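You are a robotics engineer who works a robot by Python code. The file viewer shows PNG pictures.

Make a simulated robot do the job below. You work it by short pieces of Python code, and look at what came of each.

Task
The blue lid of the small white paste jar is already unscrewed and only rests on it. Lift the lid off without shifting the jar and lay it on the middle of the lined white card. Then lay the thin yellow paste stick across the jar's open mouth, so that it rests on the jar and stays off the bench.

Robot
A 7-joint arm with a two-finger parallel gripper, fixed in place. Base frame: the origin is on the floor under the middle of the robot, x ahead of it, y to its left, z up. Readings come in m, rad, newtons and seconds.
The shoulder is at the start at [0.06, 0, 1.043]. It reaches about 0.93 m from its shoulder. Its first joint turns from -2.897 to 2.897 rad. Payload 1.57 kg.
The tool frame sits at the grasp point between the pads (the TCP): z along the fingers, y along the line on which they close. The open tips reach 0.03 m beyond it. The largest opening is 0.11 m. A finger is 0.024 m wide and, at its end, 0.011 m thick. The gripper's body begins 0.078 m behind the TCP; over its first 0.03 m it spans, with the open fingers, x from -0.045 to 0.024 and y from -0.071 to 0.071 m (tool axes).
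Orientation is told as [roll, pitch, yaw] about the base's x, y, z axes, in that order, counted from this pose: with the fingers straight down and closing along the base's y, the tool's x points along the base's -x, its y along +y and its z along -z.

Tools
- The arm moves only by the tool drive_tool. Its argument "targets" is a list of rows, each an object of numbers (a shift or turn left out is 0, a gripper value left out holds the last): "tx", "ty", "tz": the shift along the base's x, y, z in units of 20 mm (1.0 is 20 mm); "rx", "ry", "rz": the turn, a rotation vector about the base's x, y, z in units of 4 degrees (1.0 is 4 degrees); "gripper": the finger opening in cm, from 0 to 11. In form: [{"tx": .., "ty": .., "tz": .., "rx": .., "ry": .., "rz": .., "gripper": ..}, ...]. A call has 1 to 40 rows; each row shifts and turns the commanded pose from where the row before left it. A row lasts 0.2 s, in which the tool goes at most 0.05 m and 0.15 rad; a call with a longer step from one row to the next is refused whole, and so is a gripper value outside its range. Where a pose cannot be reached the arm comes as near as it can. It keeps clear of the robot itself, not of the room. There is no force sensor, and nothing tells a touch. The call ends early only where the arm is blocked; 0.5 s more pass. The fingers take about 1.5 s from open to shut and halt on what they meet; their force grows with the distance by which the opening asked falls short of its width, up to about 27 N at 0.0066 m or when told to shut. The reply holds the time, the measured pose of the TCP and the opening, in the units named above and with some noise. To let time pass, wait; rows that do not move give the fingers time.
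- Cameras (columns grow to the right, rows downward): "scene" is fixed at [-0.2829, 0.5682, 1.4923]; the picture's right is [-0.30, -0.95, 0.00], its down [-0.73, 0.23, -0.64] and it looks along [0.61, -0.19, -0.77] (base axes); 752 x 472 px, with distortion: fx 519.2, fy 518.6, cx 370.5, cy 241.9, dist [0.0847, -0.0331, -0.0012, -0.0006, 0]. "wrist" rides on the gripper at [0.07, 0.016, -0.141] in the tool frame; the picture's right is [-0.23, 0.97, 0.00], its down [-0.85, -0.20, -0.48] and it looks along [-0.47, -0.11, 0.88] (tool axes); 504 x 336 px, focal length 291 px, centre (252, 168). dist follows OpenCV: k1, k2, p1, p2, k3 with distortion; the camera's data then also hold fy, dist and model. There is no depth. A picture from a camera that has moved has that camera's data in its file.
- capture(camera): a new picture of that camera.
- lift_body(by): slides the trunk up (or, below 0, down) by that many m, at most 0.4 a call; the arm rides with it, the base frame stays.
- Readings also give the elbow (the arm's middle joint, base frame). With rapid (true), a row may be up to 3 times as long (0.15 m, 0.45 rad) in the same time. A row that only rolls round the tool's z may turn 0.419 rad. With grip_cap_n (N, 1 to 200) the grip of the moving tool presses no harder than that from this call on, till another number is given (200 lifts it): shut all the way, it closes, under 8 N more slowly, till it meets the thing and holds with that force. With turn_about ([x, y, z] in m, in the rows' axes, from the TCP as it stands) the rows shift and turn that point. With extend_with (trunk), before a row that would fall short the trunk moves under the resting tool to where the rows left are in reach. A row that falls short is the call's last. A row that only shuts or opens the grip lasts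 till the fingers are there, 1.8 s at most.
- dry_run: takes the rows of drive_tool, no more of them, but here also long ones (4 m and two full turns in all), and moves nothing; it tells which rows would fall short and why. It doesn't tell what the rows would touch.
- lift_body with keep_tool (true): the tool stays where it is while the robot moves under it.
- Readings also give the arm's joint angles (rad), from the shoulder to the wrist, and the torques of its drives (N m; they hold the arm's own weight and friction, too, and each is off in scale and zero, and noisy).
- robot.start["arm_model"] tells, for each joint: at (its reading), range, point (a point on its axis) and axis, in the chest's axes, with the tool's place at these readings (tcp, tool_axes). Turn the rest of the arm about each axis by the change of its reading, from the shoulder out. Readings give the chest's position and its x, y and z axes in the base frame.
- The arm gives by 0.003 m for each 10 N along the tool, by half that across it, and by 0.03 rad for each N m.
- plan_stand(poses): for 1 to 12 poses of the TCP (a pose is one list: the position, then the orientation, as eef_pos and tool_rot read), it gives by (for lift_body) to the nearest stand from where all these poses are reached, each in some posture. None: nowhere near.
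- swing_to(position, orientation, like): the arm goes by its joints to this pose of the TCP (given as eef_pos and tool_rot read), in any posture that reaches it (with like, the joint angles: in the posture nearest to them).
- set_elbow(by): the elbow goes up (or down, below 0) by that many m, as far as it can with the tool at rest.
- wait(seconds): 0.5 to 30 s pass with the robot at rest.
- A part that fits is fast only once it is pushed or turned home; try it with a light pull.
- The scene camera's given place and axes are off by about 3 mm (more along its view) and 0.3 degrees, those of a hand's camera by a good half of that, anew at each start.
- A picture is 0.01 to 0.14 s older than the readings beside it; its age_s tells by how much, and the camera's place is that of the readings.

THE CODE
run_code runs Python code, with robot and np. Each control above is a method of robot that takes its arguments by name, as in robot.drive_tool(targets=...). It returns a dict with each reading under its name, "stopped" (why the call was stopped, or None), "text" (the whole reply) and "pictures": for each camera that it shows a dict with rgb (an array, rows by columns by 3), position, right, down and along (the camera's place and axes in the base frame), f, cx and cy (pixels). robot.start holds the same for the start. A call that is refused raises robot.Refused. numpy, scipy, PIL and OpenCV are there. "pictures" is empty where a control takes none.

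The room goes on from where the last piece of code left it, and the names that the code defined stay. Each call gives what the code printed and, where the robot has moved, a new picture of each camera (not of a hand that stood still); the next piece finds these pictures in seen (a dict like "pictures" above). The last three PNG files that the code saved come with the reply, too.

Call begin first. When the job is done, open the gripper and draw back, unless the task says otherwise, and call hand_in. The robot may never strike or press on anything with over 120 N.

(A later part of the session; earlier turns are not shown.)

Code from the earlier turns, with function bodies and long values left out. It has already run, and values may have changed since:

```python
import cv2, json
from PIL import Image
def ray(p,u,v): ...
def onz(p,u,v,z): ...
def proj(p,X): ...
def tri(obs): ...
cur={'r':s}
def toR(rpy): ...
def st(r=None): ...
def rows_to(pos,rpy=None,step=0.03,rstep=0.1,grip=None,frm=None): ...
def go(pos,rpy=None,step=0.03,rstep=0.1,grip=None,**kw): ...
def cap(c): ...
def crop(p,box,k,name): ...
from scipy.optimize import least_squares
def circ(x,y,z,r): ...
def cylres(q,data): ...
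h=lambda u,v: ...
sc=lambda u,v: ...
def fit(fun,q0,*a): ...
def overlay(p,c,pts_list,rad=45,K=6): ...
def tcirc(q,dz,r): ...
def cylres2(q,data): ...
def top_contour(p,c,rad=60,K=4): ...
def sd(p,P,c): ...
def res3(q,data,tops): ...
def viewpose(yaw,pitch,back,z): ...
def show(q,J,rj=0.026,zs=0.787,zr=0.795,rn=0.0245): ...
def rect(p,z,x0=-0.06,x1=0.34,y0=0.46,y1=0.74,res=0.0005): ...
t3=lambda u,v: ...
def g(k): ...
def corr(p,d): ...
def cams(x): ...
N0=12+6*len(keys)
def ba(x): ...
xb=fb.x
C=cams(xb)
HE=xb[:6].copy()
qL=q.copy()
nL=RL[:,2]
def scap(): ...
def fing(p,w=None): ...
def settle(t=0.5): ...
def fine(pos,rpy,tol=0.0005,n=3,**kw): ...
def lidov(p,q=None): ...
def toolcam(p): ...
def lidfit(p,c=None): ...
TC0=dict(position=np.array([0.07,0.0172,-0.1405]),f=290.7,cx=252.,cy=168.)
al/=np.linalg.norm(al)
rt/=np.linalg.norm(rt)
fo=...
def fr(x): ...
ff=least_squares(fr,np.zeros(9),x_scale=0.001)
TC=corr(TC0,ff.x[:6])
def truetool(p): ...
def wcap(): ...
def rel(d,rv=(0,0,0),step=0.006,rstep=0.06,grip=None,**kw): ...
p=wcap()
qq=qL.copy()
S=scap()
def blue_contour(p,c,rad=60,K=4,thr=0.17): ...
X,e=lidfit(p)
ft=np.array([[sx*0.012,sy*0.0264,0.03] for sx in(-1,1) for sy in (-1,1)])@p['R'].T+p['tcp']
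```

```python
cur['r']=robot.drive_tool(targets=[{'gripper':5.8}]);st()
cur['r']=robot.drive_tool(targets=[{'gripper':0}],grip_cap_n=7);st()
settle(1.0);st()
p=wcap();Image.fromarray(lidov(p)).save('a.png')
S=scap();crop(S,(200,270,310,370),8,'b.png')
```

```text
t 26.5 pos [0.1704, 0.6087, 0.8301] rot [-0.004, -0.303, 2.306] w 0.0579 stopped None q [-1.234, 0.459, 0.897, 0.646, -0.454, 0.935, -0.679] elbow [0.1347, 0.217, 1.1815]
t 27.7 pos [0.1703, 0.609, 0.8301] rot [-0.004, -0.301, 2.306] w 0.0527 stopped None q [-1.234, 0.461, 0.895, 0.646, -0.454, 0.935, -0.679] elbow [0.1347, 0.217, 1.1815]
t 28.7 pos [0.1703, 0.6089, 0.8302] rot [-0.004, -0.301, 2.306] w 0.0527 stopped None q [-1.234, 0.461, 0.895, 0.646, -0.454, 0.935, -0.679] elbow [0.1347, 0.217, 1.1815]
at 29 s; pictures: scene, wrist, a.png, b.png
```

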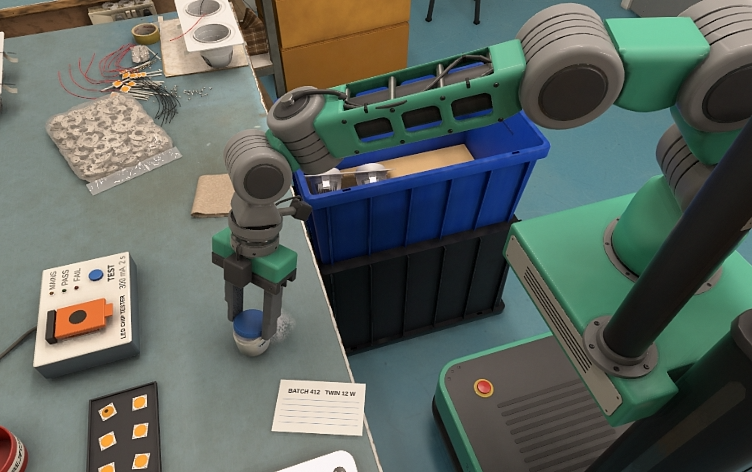

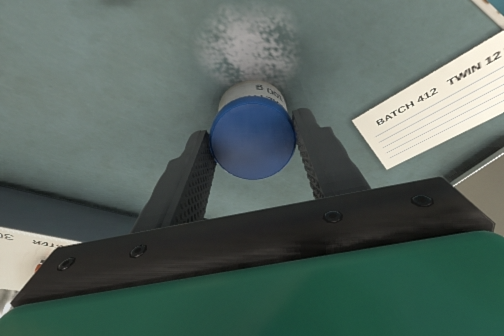

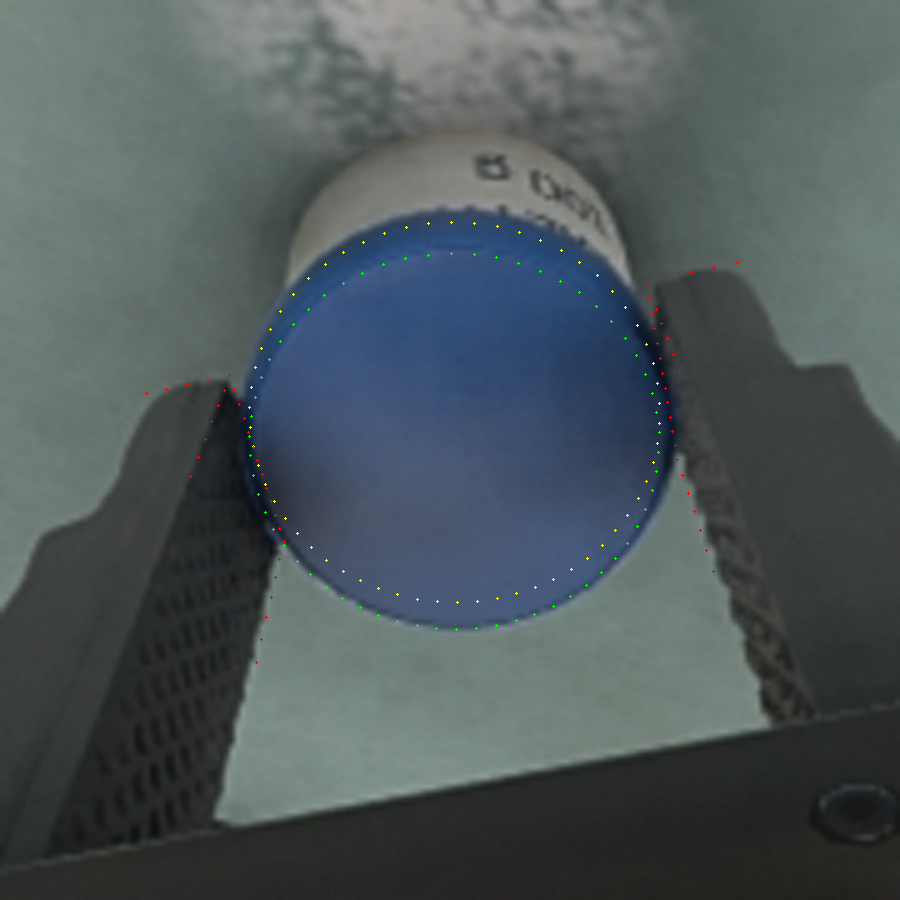

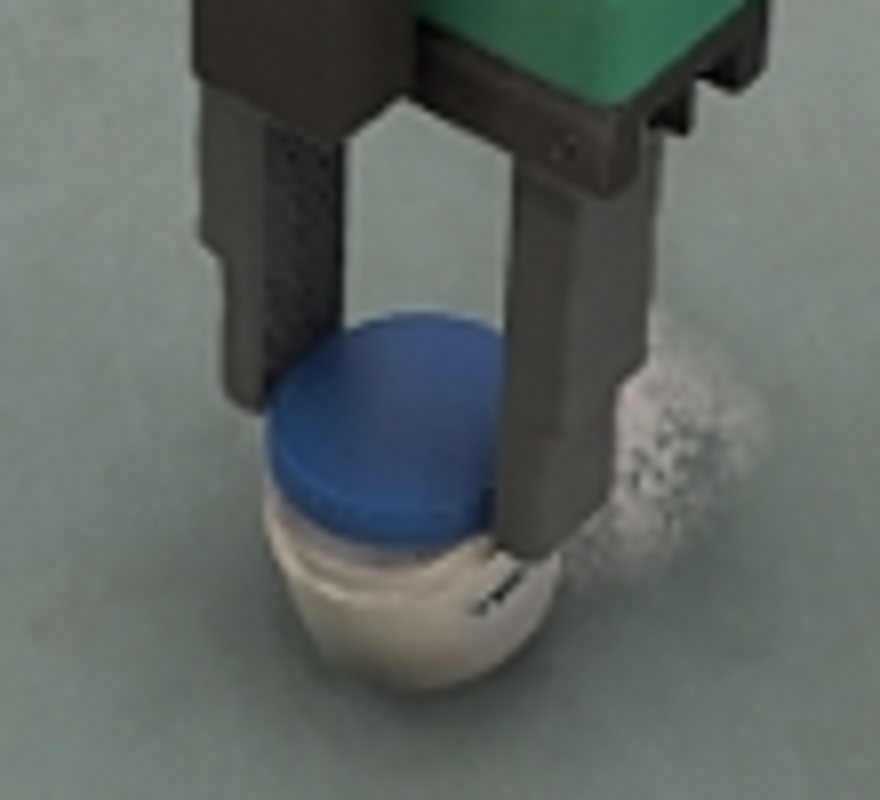

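```python
d=nL*0.7+np.array([0,0,0.3]);d/=np.linalg.norm(d)
rel(d*0.016,step=0.002)
p=wcap();Image.fromarray(lidov(p)).save('a.png')
S=scap();crop(S,(200,270,310,370),8,'b.png')
```

```text
t 31.2 pos [0.1718, 0.606, 0.8455] rot [-0.004, -0.301, 2.306] w 0.0527 stopped None q [-1.229, 0.429, 0.89, 0.663, -0.468, 0.956, -0.667] elbow [0.1342, 0.2142, 1.1881]
at 31 s; pictures: scene, wrist, a.png, b.png
```

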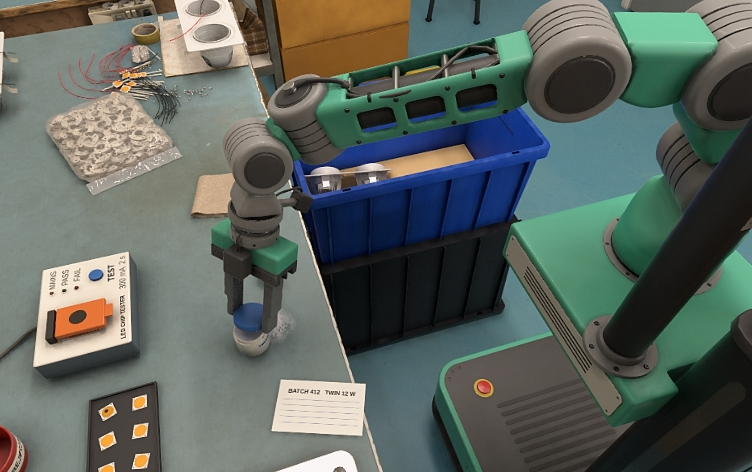

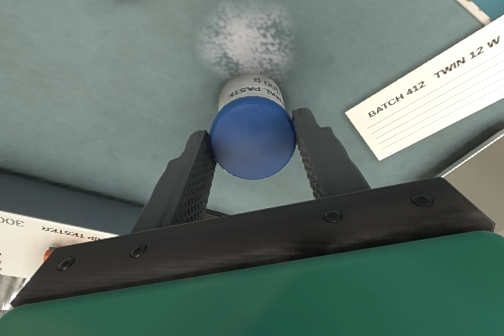

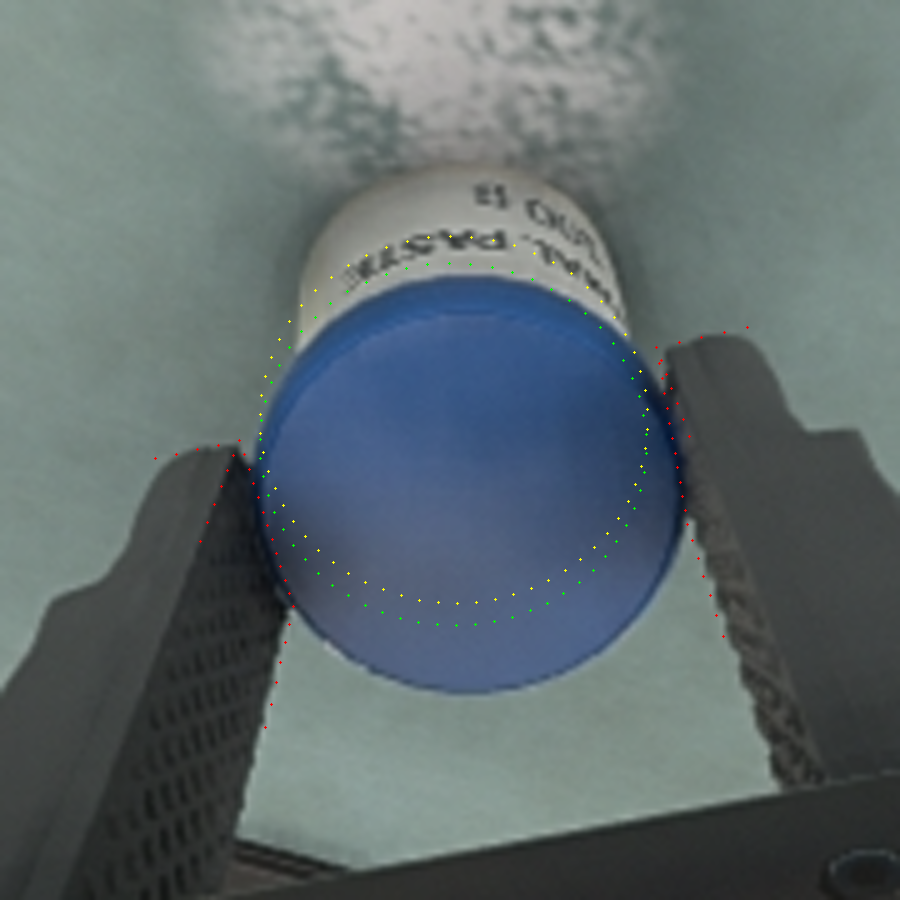

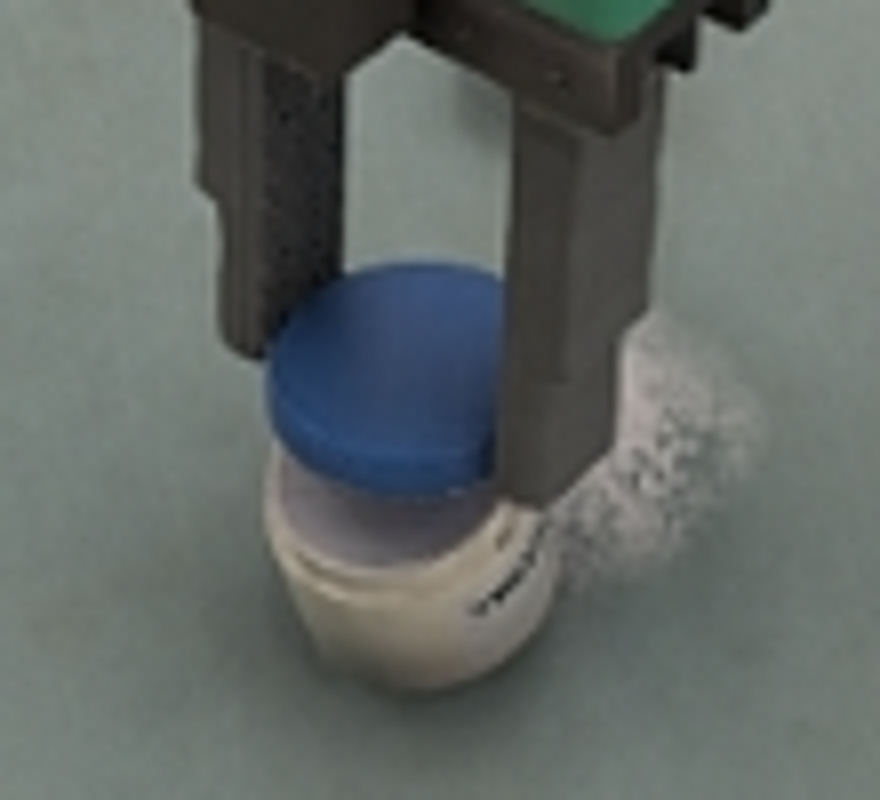

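```python
CC=xb[N0:].reshape(-1,3)[:4];card=CC.mean(0);print(card)
rel([0,0,0.03],step=0.01)
rpyP=[0,0,2.3]
t=robot.dry_run(targets=rows_to([card[0],card[1],0.86],rpyP)+rows_to([card[0],card[1],0.789],rpyP,frm=([card[0],card[1],0.86],rpyP)))['text'];print(t)
if 'every row' in t:
    go([card[0],card[1],0.86],rpyP,step=0.015,rstep=0.05)
    go([card[0],card[1],0.81],rpyP,step=0.01);settle();st()
    p=wcap();print(p['tcp'],p['R'])
    S=scap();crop(S,(200,270,400,460),5,'b.png')
```

```text
[0.0248 0.5481 0.7598]
t 32.6 pos [0.1714, 0.6057, 0.8743] rot [-0.004, -0.301, 2.306] w 0.0527 stopped None q [-1.222, 0.408, 0.85, 0.67, -0.508, 1.004, -0.625] elbow [0.1367, 0.2078, 1.1977]
every row is in reach
t 35.2 pos [0.0261, 0.5477, 0.8608] rot [0.0, 0.001, 2.303] w 0.0527 stopped None q [-1.632, 0.234, 0.939, 0.799, -0.002, 1.171, -0.67] elbow [0.0501, 0.1931, 1.2157]
t 36.8 pos [0.025, 0.5497, 0.8103] rot [-0.003, -0.004, 2.296] w 0.0527 stopped None q [-1.637, 0.305, 0.972, 0.803, 0.003, 1.058, -0.661] elbow [0.0434, 0.2076, 1.1999]
t 37.3 pos [0.0251, 0.5497, 0.8108] rot [-0.003, -0.004, 2.296] w 0.0527 stopped None q [-1.637, 0.304, 0.972, 0.803, 0.003, 1.058, -0.661] elbow [0.0434, 0.2076, 1.1999]
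[0.0234 0.5487 0.8096] [[ 0.6642 -0.7476  0.003 ]
 [-0.7476 -0.6642  0.0038]
 [-0.0008 -0.0048 -1.    ]]
at 37 s; pictures: scene, wrist, b.png
```

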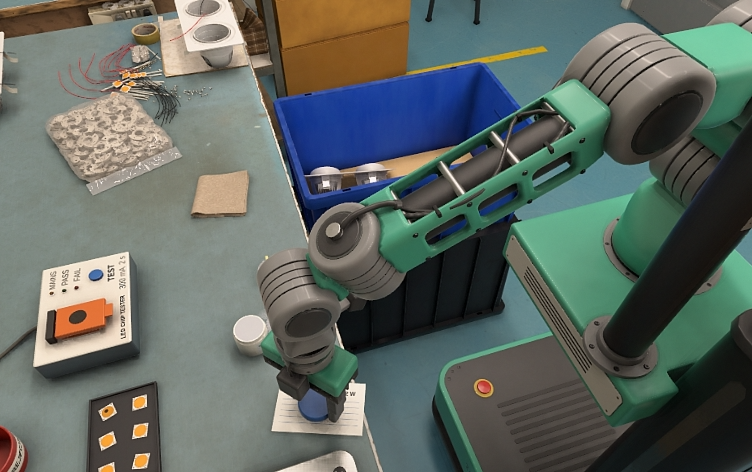

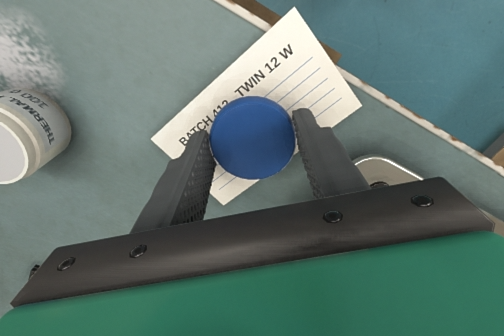

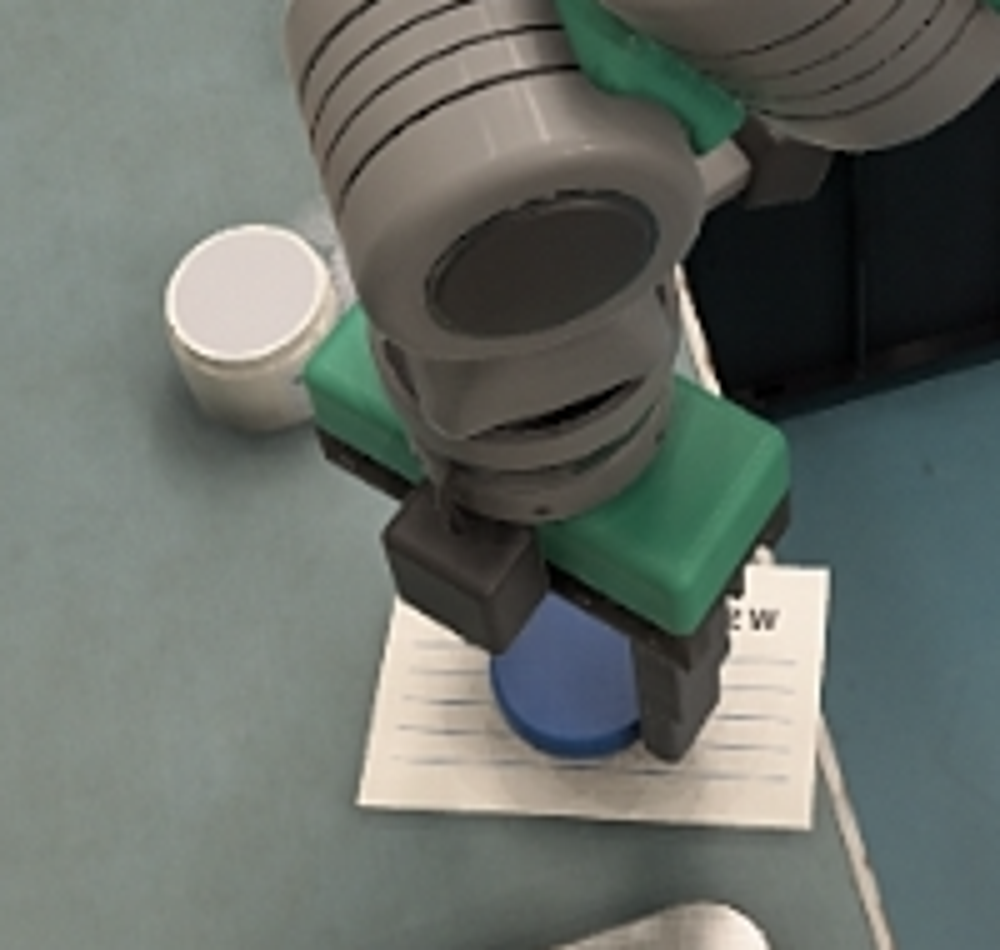

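```python
d=np.array([card[0],card[1],0.7935])-p['tcp'];print(d)
rel(d,step=0.003)
p=wcap();print(p['tcp'],cur['r']['joint torques'])
P1=p
for n,X in zip('ABCD',CC): print(n,proj(p,X))
crop(p,(130,0,390,220),4,'a.png')
S=scap();crop(S,(260,360,380,450),8,'b.png')
```

```text
[ 0.0015 -0.0006 -0.0161]
t 39.5 pos [0.0244, 0.5483, 0.7934] rot [-0.003, -0.004, 2.296] w 0.0527 stopped None q [-1.635, 0.33, 0.981, 0.799, 0.003, 1.026, -0.661] elbow [0.0451, 0.2138, 1.195]
[0.025  0.5488 0.7934] [-0.82, -14.87, -20.83, -4.41, -0.1, -0.03, 0.07]
A [[142.8243 151.5081]]
B [[297.9967   9.1078]]
C [[370.2226 115.6379]]
D [[221.9345 220.319 ]]
at 39 s; pictures: scene, wrist, a.png, b.png
```

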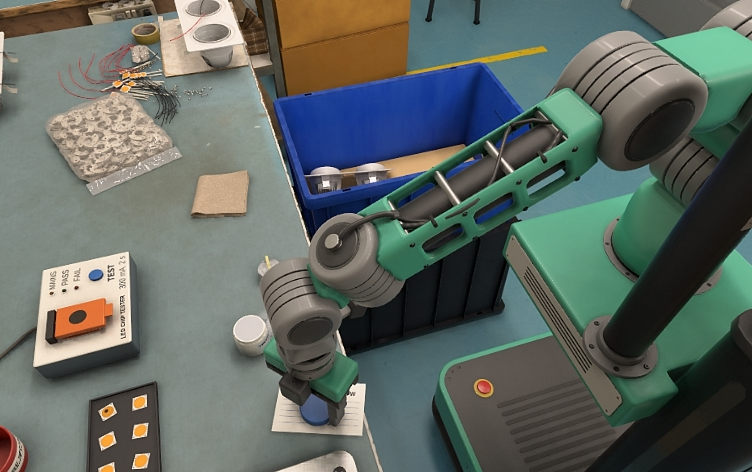

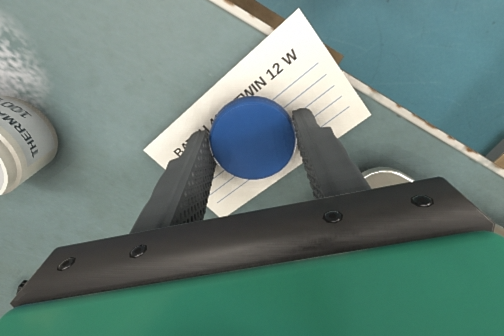

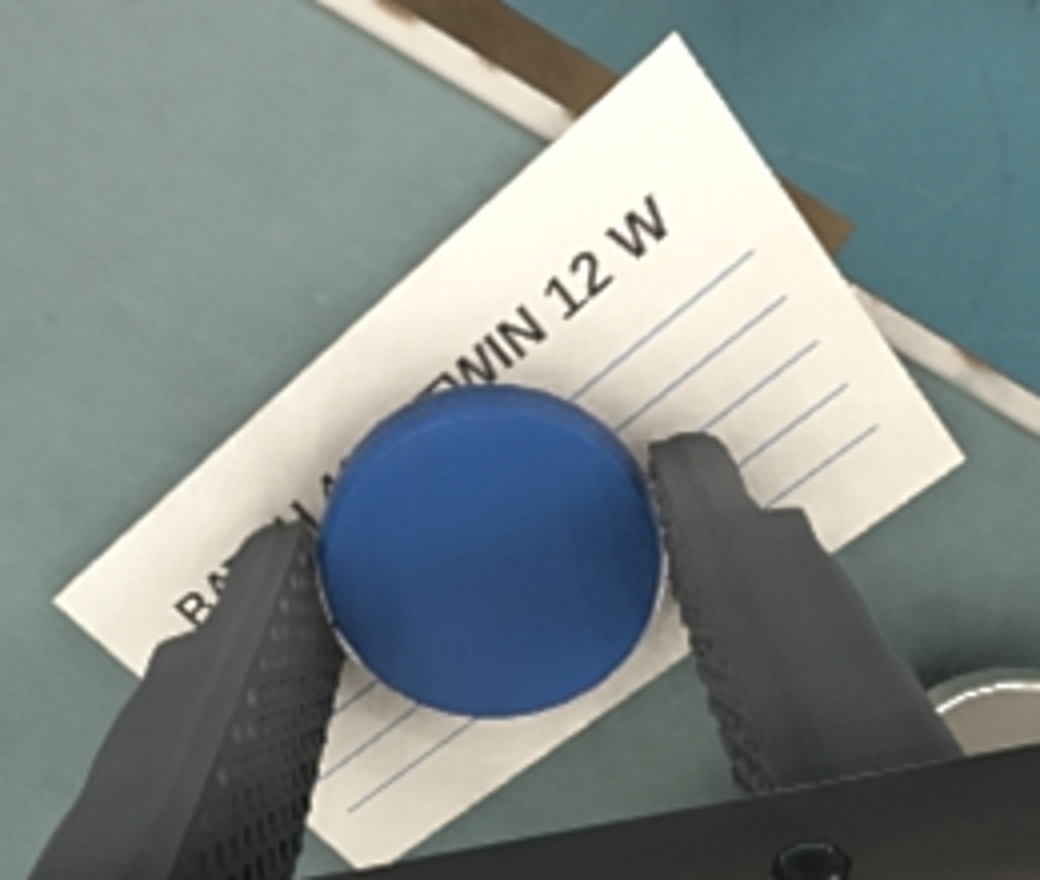

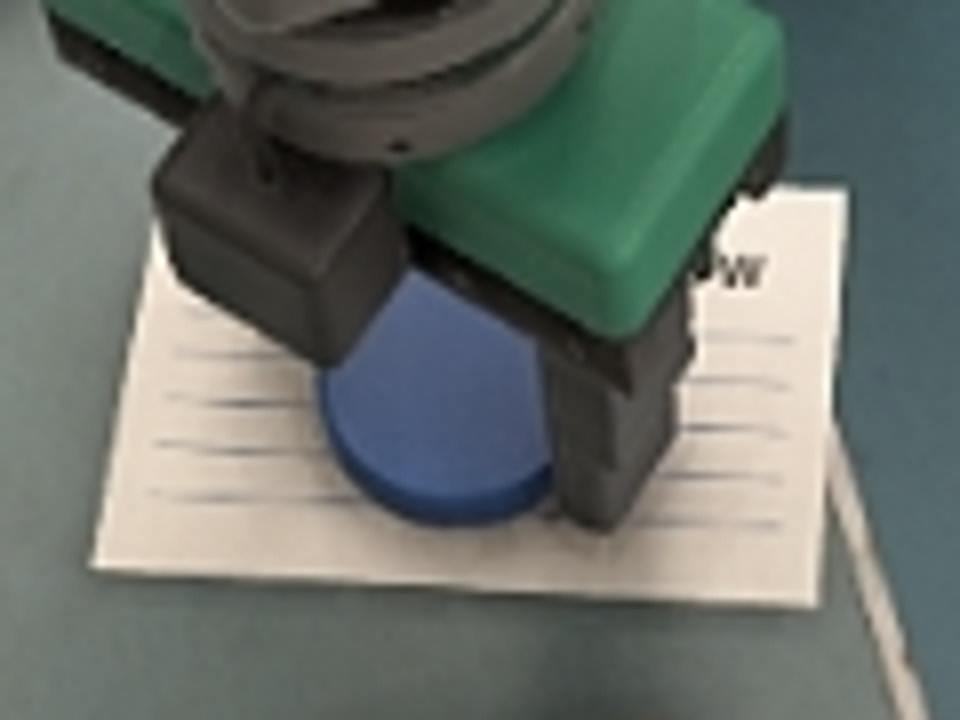

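```python
ob=np.array([[143.0,150.0],[298.4,7.2],[370.9,114.2]])
f=least_squares(lambda d:(proj(p,CC[:3]+d)-ob).ravel(),np.zeros(3),x_scale=0.001);print(f.x,f.fun)
for i in range(2):
    rel([0,0,-0.0011]);p=wcap();print(p['tcp'],cur['r']['joint torques'])
crop(p,(130,0,390,220),4,'a.png')
S=scap();crop(S,(260,360,380,450),8,'b.png')
```

```text
[ 0.0002 -0.0009 -0.0002] [ 0.0154  0.1484  0.1066 -0.0584 -0.1404 -0.0696]
t 40.5 pos [0.0242, 0.5481, 0.7921] rot [-0.003, -0.004, 2.296] w 0.0527 stopped None q [-1.635, 0.333, 0.979, 0.798, 0.002, 1.026, -0.661] elbow [0.0435, 0.2115, 1.1911]
[0.0246 0.5483 0.7931] [-0.92, -14.5, -20.01, -4.11, -0.1, -0.05, 0.0]
t 41.4 pos [0.0242, 0.5481, 0.792] rot [-0.002, -0.004, 2.296] w 0.0527 stopped None q [-1.634, 0.335, 0.977, 0.798, 0.0, 1.028, -0.661] elbow [0.0503, 0.2114, 1.191]
[0.0246 0.5484 0.7929] [-0.93, -13.67, -19.31, -4.18, -0.13, -0.31, 0.06]
at 41 s; pictures: scene, wrist, a.png, b.png
```

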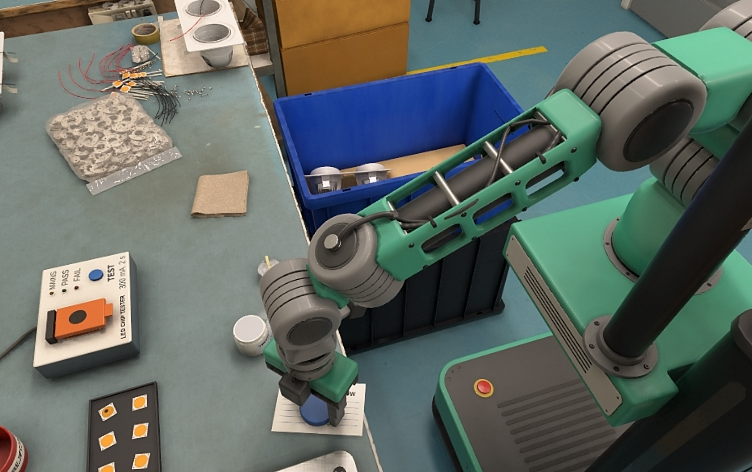

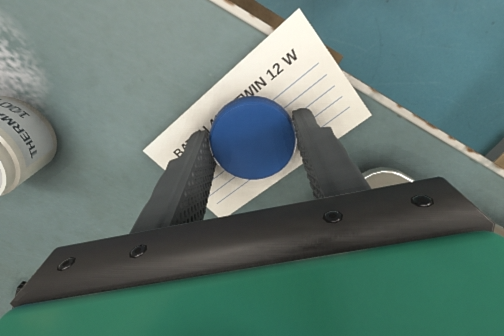

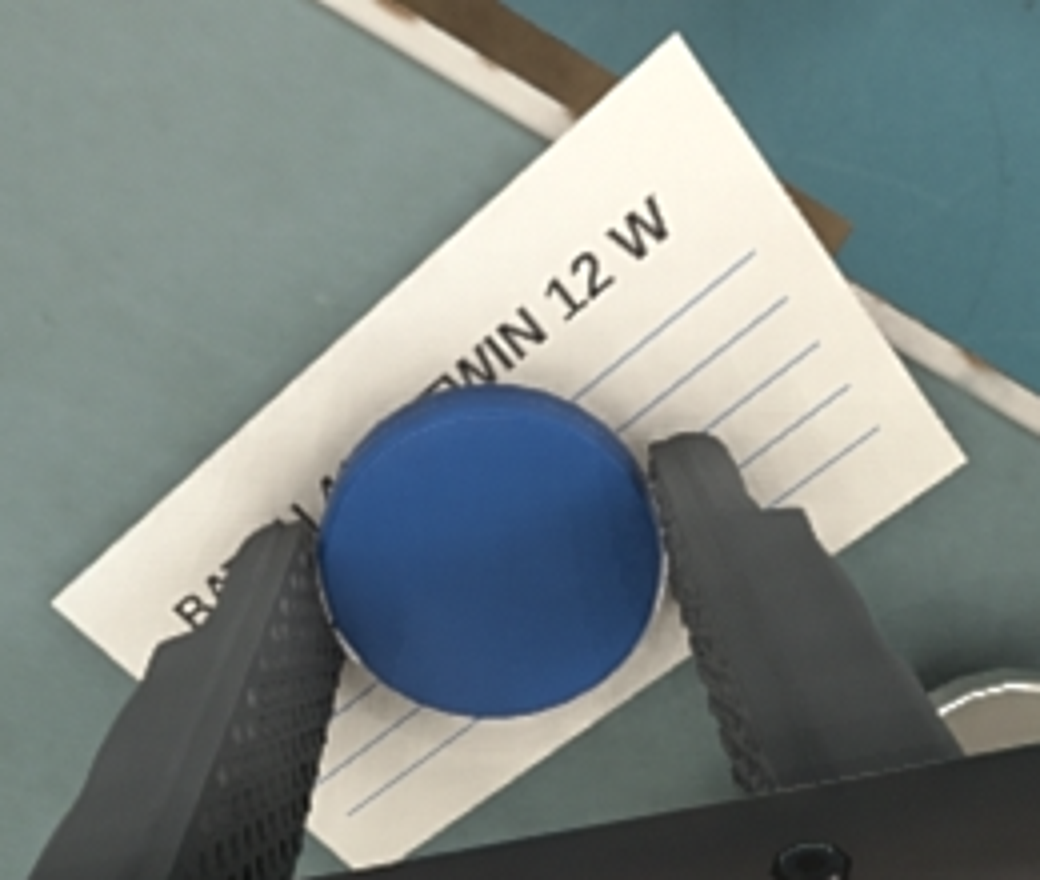

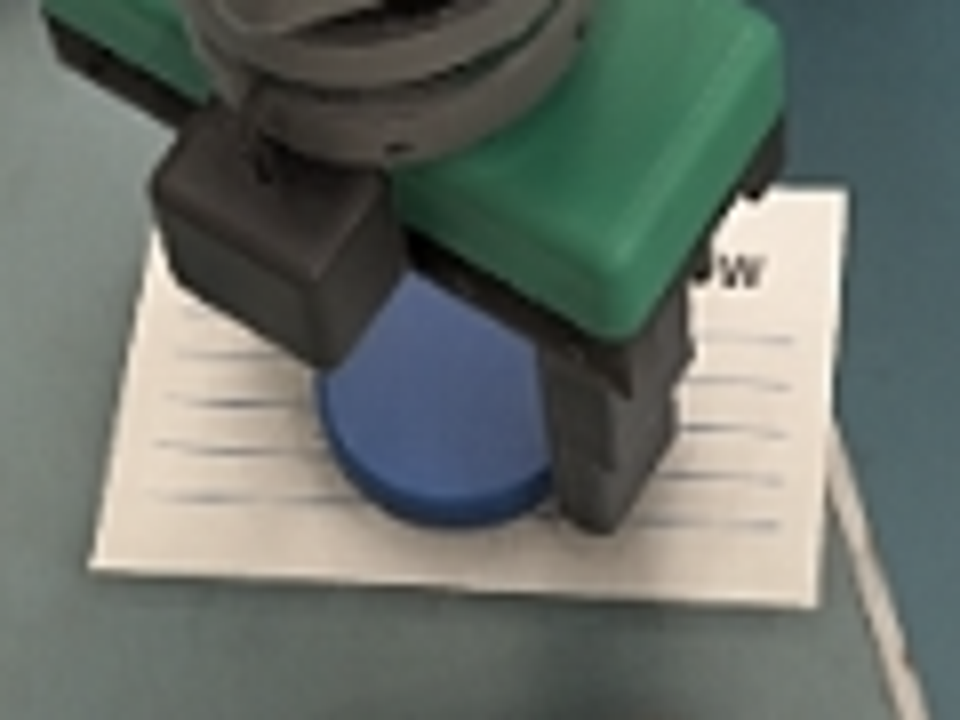

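```python
rel([0,0,0.0011]);print(cur['r']['joint torques'])
cur['r']=robot.drive_tool(targets=[{'gripper':5.8}]);settle();st()
cur['r']=robot.drive_tool(targets=[{'gripper':7.0}]);settle();st()
rel([0,0,0.02],step=0.004);rel([0,0,0.05],step=0.015)
p=wcap();crop(p,(130,0,390,220),4,'a.png')
S=scap();crop(S,(260,360,380,450),8,'b.png')
```

```text
t 42.5 pos [0.0244, 0.5473, 0.7938] rot [-0.002, -0.004, 2.296] w 0.0527 stopped None q [-1.632, 0.333, 0.977, 0.799, 0.0, 1.03, -0.663] elbow [0.0485, 0.21, 1.195]
[-1.06, -15.23, -20.46, -4.13, -0.11, -0.06, 0.04]
t 43.6 pos [0.0244, 0.5474, 0.7936] rot [-0.002, -0.004, 2.296] w 0.0579 stopped None q [-1.632, 0.333, 0.977, 0.798, 0.0, 1.03, -0.663] elbow [0.0463, 0.2109, 1.1918]
t 45.0 pos [0.0243, 0.5476, 0.7935] rot [-0.002, -0.004, 2.296] w 0.07 stopped None q [-1.632, 0.335, 0.977, 0.798, 0.0, 1.03, -0.663] elbow [0.0463, 0.2109, 1.1918]
t 46.8 pos [0.0261, 0.5481, 0.8151] rot [-0.002, -0.004, 2.296] w 0.07 stopped None q [-1.634, 0.302, 0.963, 0.81, 0.0, 1.063, -0.663] elbow [0.0465, 0.2055, 1.2051]
t 48.5 pos [0.0265, 0.5494, 0.8628] rot [-0.002, -0.004, 2.296] w 0.07 stopped None q [-1.63, 0.243, 0.92, 0.827, 0.0, 1.15, -0.665] elbow [0.0484, 0.1953, 1.2239]
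at 49 s; pictures: scene, wrist, a.png, b.png
```

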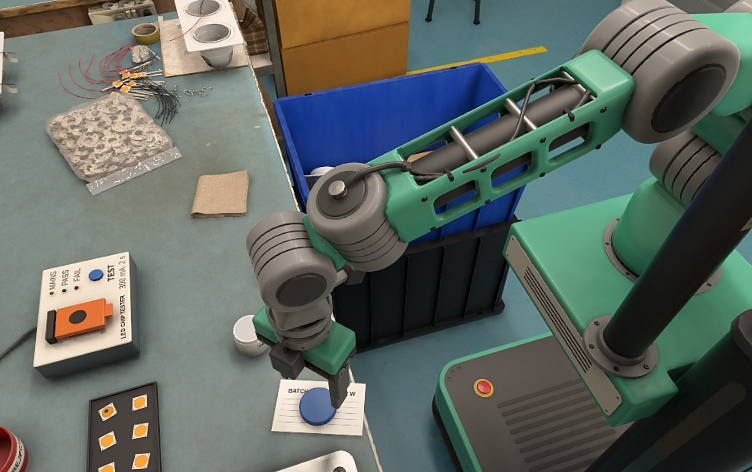

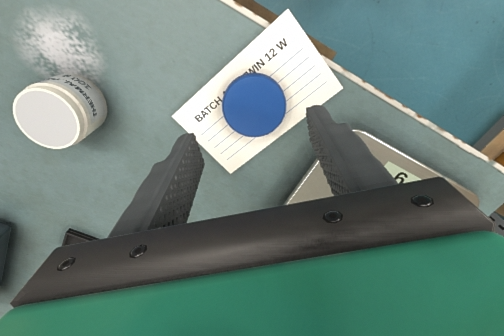

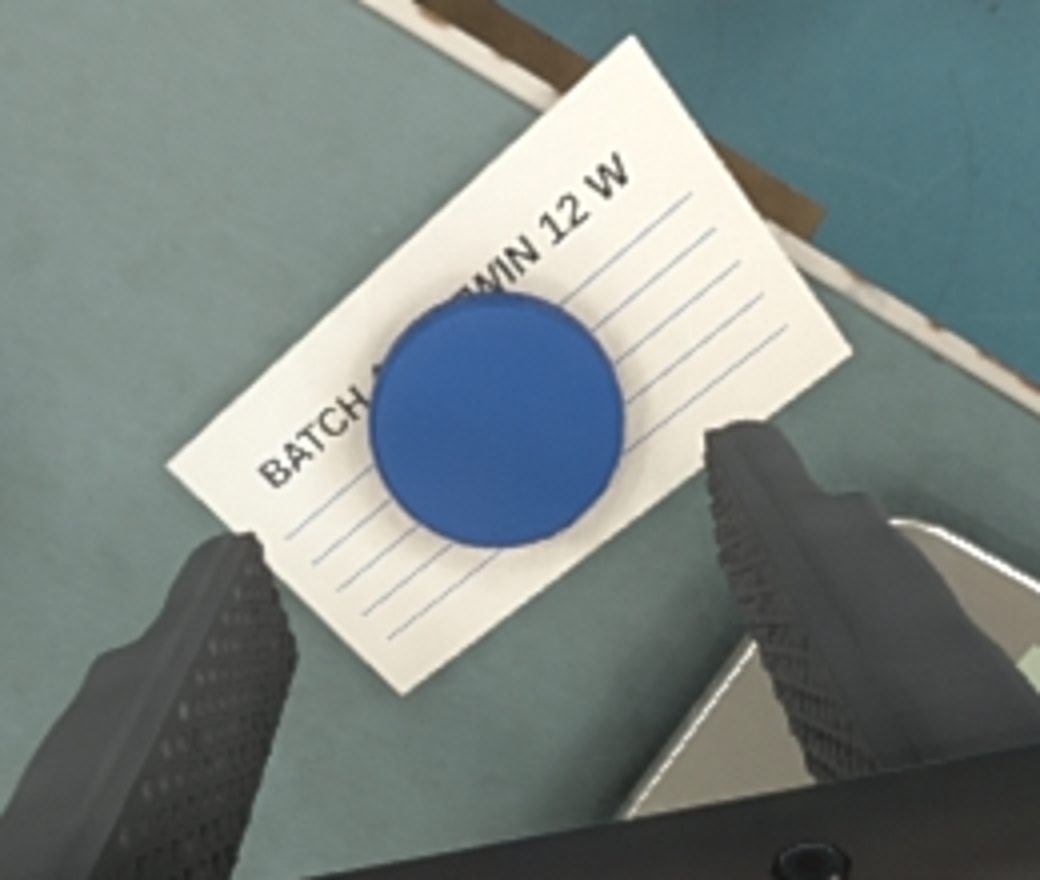

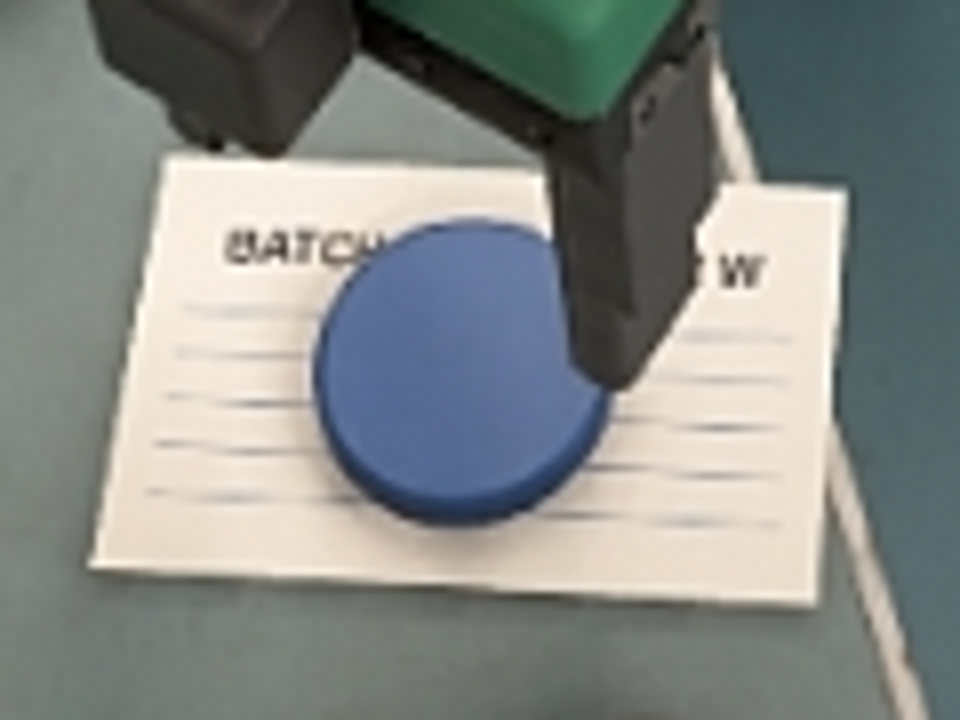

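```python
U={'0':p}
rel([0,0,0.02],step=0.02)
go([0.16,0.575,0.87],[0,-0.5,1.57],step=0.025);settle();U['1']=wcap()
go([0.278,0.535,0.87],[0,-0.6,1.57],step=0.025)
go([0.278,0.535,0.825],[0,-0.6,1.57],step=0.015);settle();U['2']=wcap()
Image.fromarray(overlay(U['1'],proj(U['1'],[0.16,0.62,0.79])[0],[],rad=60,K=8)[::-1,::-1]).save('a.png')
Image.fromarray(overlay(U['2'],proj(U['2'],[0.278,0.572,0.775])[0],[],rad=60,K=8)[::-1,::-1]).save('b.png')
```

```text
t 49.7 pos [0.0268, 0.5481, 0.8827] rot [-0.002, -0.004, 2.296] w 0.07 stopped None q [-1.634, 0.223, 0.899, 0.829, 0.0, 1.187, -0.663] elbow [0.0464, 0.1955, 1.2317]
t 52.0 pos [0.1598, 0.5757, 0.868] rot [0.01, -0.496, 1.568] w 0.07 stopped None q [-1.332, -0.106, 1.122, 1.101, -0.14, 0.536, -0.136] elbow [0.0917, 0.1291, 1.2435]
t 54.2 pos [0.2762, 0.534, 0.8714] rot [-0.007, -0.601, 1.577] w 0.07 stopped None q [-1.018, -0.15, 1.154, 1.173, -0.328, 0.415, -0.339] elbow [0.128, 0.1096, 1.2497]
t 55.5 pos [0.2789, 0.5364, 0.8263] rot [0.003, -0.602, 1.563] w 0.07 stopped None q [-1.014, -0.058, 1.185, 1.138, -0.321, 0.33, -0.36] elbow [0.1384, 0.1291, 1.2328]
at 56 s; pictures: scene, wrist, a.png, b.png
```

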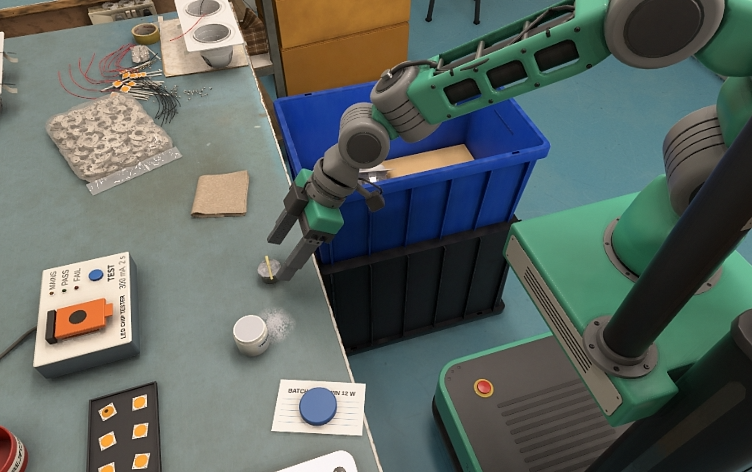

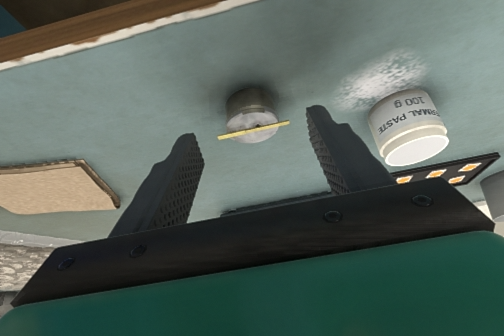

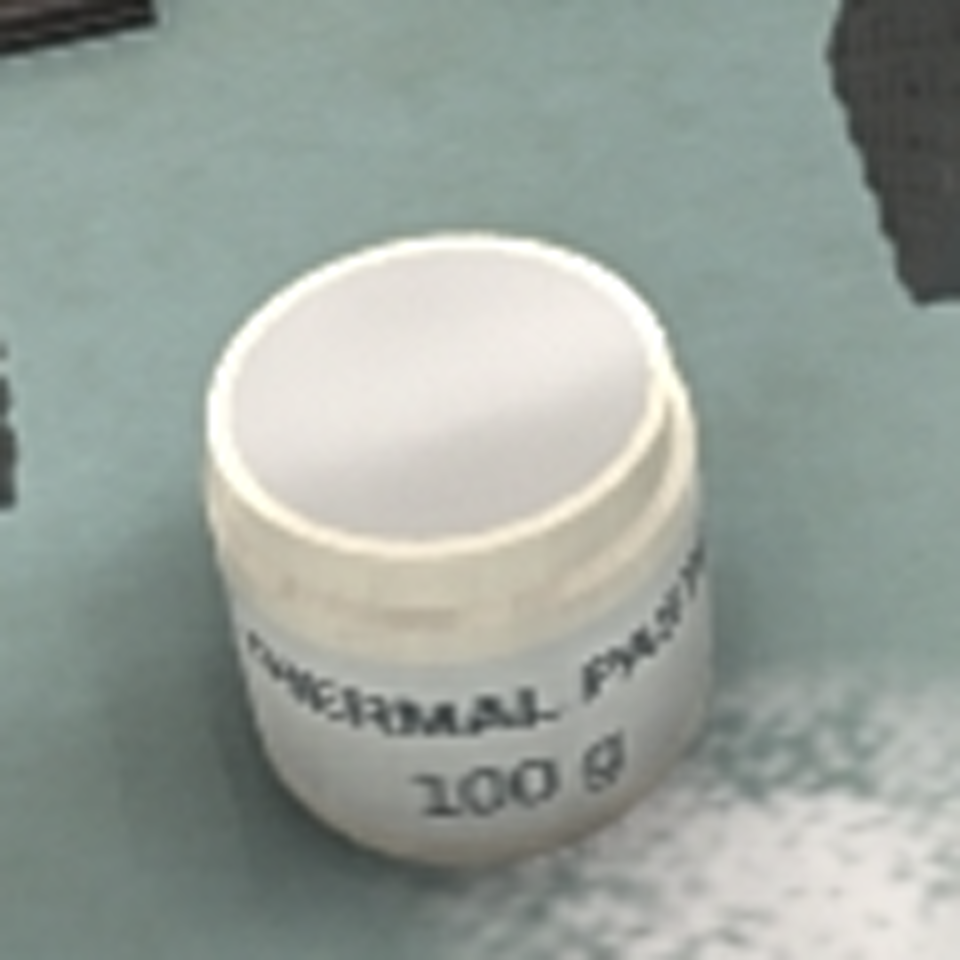

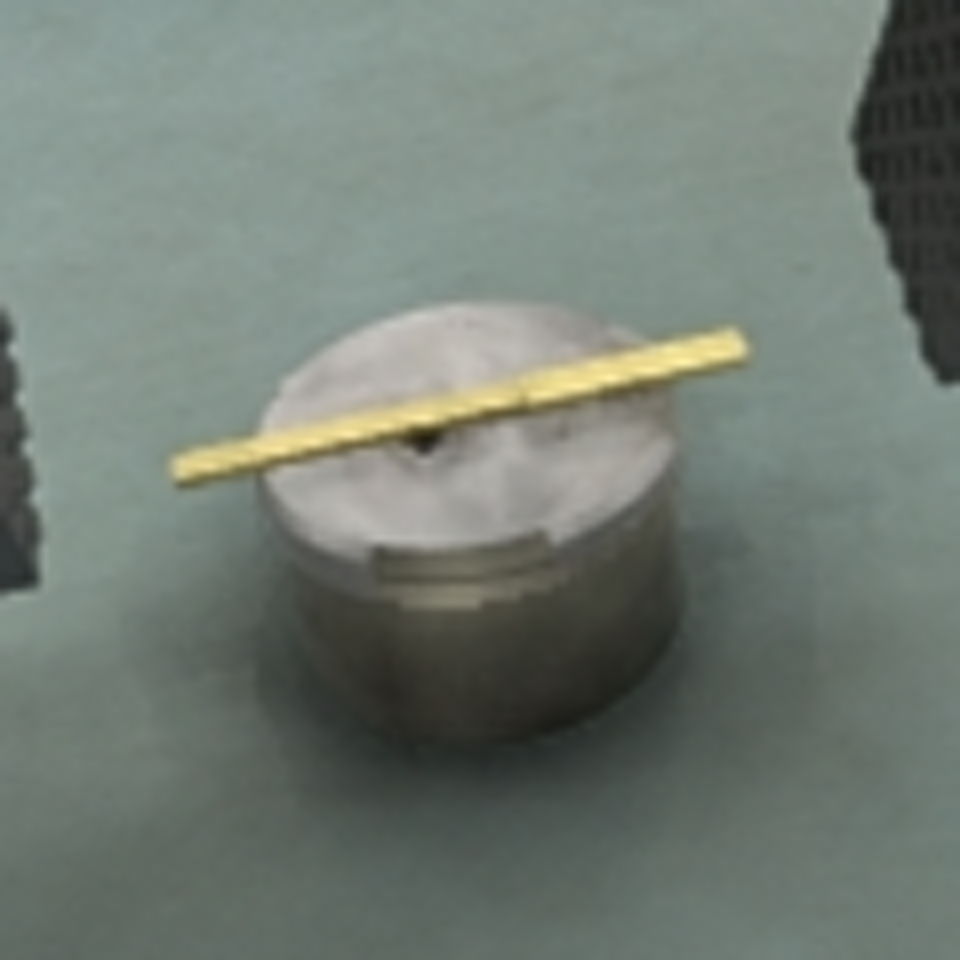

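```python
go([0.278,0.56,0.85],[0,-0.3,1.57],step=0.015)
go([0.278,0.62,0.85],[0,0,1.57],step=0.015);settle();U['3']=wcap()
go([0.278,0.572,0.835],[0,0,1.57],step=0.015);settle();U['4']=wcap()
Image.fromarray(overlay(U['3'],proj(U['3'],[0.278,0.572,0.78])[0],[],rad=55,K=8)).save('a.png')
Image.fromarray(overlay(U['4'],proj(U['4'],[0.278,0.572,0.78])[0],[],rad=55,K=8)).save('b.png')
for k in '234': print(k,proj(U[k],[0.278,0.572,0.78])[0])
```

```text
t 57.3 pos [0.2797, 0.5587, 0.8485] rot [-0.002, -0.302, 1.57] w 0.07 stopped None q [-1.122, 0.213, 0.955, 0.894, -0.182, 0.798, -0.3] elbow [0.1437, 0.1739, 1.2216]
t 58.9 pos [0.2774, 0.6208, 0.851] rot [0.004, 0.003, 1.575] w 0.07 stopped None q [-1.232, 0.962, 0.417, 0.375, -0.014, 1.393, -0.328] elbow [0.1553, 0.2697, 1.1251]
t 60.6 pos [0.2785, 0.5722, 0.8344] rot [-0.005, 0.004, 1.567] w 0.07 stopped None q [-1.211, 0.62, 0.686, 0.611, 0.017, 1.227, -0.372] elbow [0.1495, 0.2336, 1.1673]
2 [251.9325 127.3072]
3 [232.6066  47.5771]
4 [251.3599 121.0326]
at 61 s; pictures: scene, wrist, a.png, b.png
```

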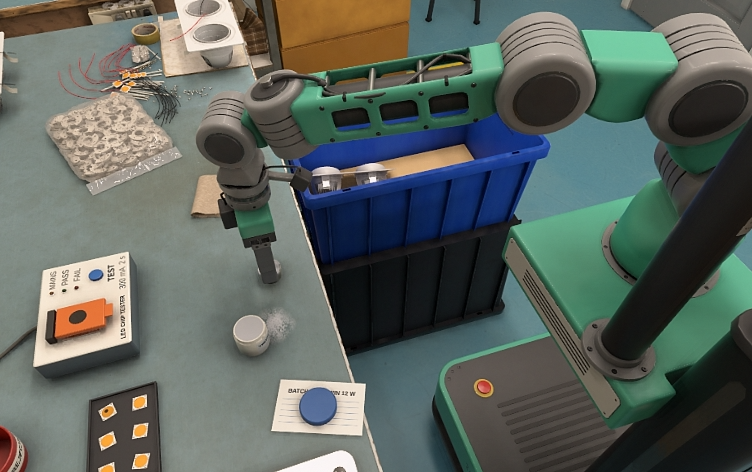

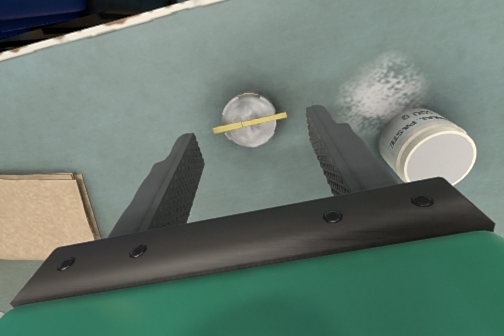

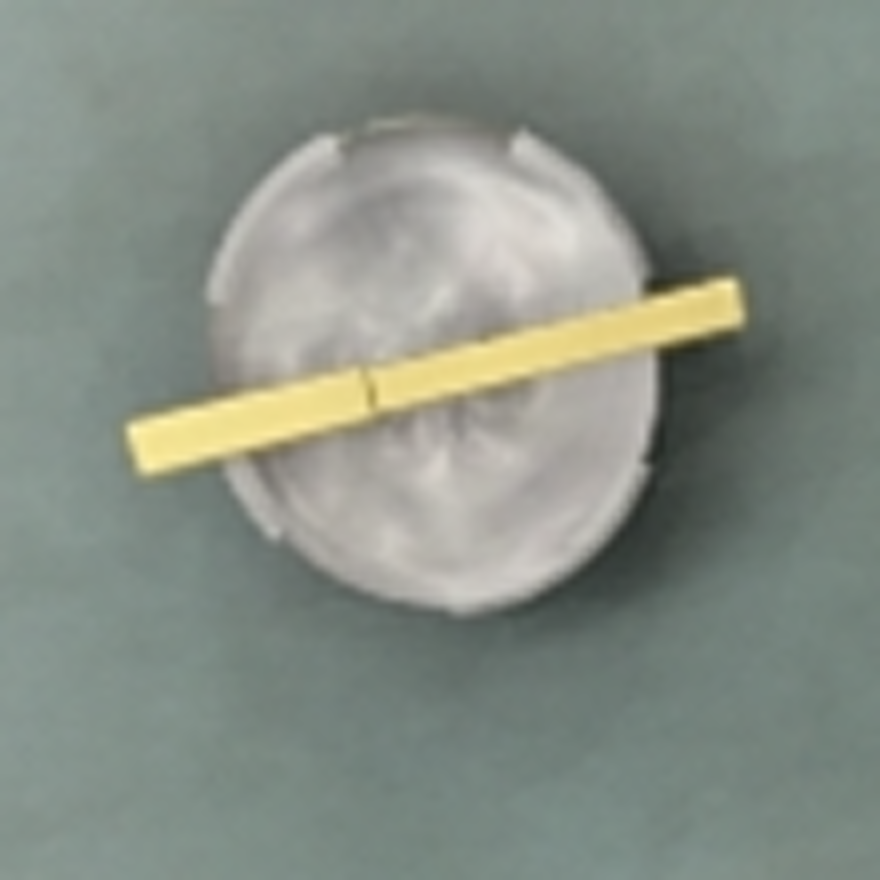

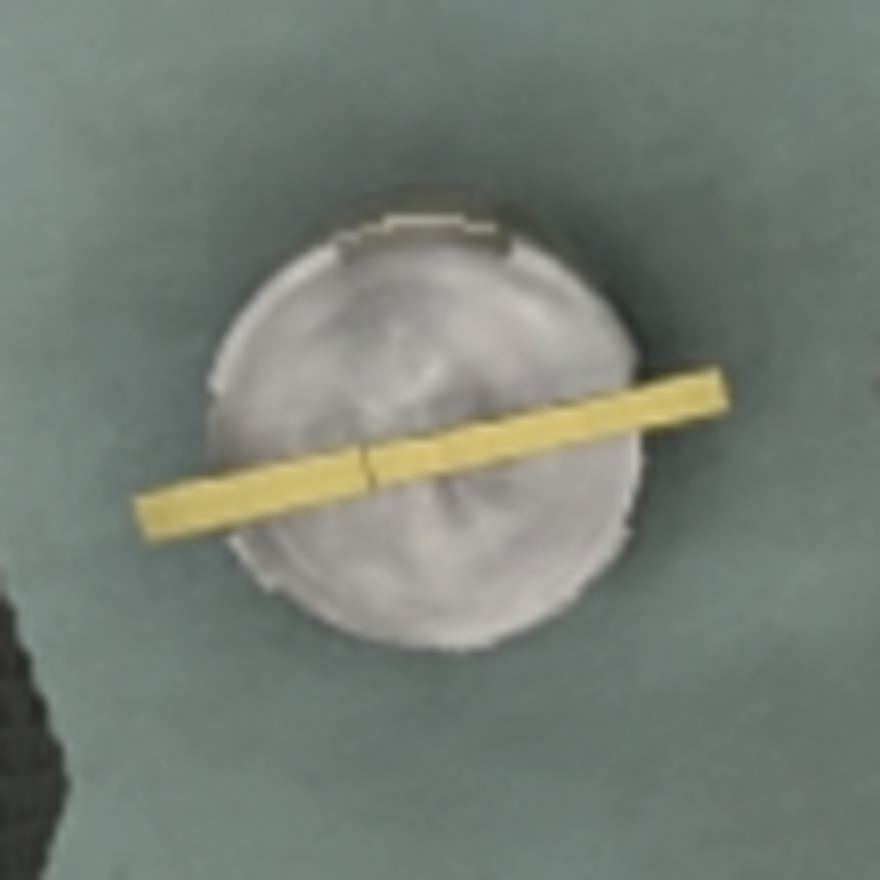

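```python
def ycont(p,c,rad=60,K=4,thr=0.5):
    u,v=int(c[0]),int(c[1]);x0=max(0,u-rad);y0=max(0,v-rad)
    im=p['rgb'][y0:v+rad,x0:u+rad].astype(np.float32)
    im=cv2.resize(im,None,fx=K,fy=K,interpolation=cv2.INTER_CUBIC)
    f=0.5*(im[...,0]+im[...,1])-im[...,2]
    m=(f>thr*np.percentile(f,99.5)).astype(np.uint8)
    m=cv2.morphologyEx(m,cv2.MORPH_CLOSE,np.ones((7,7),np.uint8))
    cs,_=cv2.findContours(m,cv2.RETR_EXTERNAL,cv2.CHAIN_APPROX_NONE)
    c=max(cs,key=len)[:,0].astype(float)
    return ((c+0.5)/K-0.5+[x0,y0])[::3]
def box(b):
    e1,e2=np.array(b[:3]),np.array(b[3:6]);w,t=b[6:8]
    a=(e2-e1)/np.linalg.norm(e2-e1);n=np.cross([0,0,1],a);n/=np.linalg.norm(n);u=np.cross(a,n)
    return np.array([e+sw*w/2*n+stt*t/2*u for e in (e1,e2) for sw in(-1,1) for stt in(-1,1)])
def bres(b,D):
    return np.array(sum([sd(p,box(b),c) for p,c in D],[]))
Sc=[0.278,0.572,0.782]
D=[(p,ycont(p,proj(p,Sc)[0])) for p in (U['2'],U['3'],U['4'],C['2'],C['6'],C['7'])]
for DD in (D[:3],D):
    f=fit(bres,[0.252,0.572,0.7825,0.3046,0.572,0.7828,0.004,0.002],DD);print(f.x,np.std(f.fun),np.linalg.norm(f.x[:3]-f.x[3:6]))
B=f.x
for p,c in D[:3]:
    f=fit(lambda d:np.append(bres(B+np.r_[d,d,0,0],[(p,c)]),d/0.002),np.zeros(3));print(f.x,np.std(f.fun))
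def rimov(p,J,z,ro,ri,rad=45,K=6):
    return overlay(p,proj(p,[*J,z])[0],[(proj(p,circ(*J,z,ro))[::3],(255,0,0)),(proj(p,circ(*J,z,ri))[::3],(0,0,255))],rad=rad,K=K)
S=scap()
ims=[rimov(p,[0.1602,0.6205],0.802,0.024,0.022) for p in (U['0'],U['1'],U['2'],U['3'],U['4'],S)]
ims=[np.pad(i,((0,540-i.shape[0]),(0,540-i.shape[1]),(0,0))) for i in ims]
Image.fromarray(np.vstack([np.hstack(ims[:3]),np.hstack(ims[3:])])).save('a.png')
```

```text
[0.2527 0.571  0.783  0.3053 0.5712 0.7829 0.0038 0.0008] 0.5440514902861726 0.052545035551405495
[0.2525 0.5715 0.7827 0.3049 0.5713 0.7833 0.0038 0.0007] 0.6255560037635749 0.05245524821040444
[-0.0008  0.0006 -0.0008] 0.2985388091656215
[ 0.0002 -0.0005 -0.0005] 0.3056644658096092
[ 0.0008  0.0003 -0.0005] 0.24274006491089495
at 61 s; pictures: a.png
```

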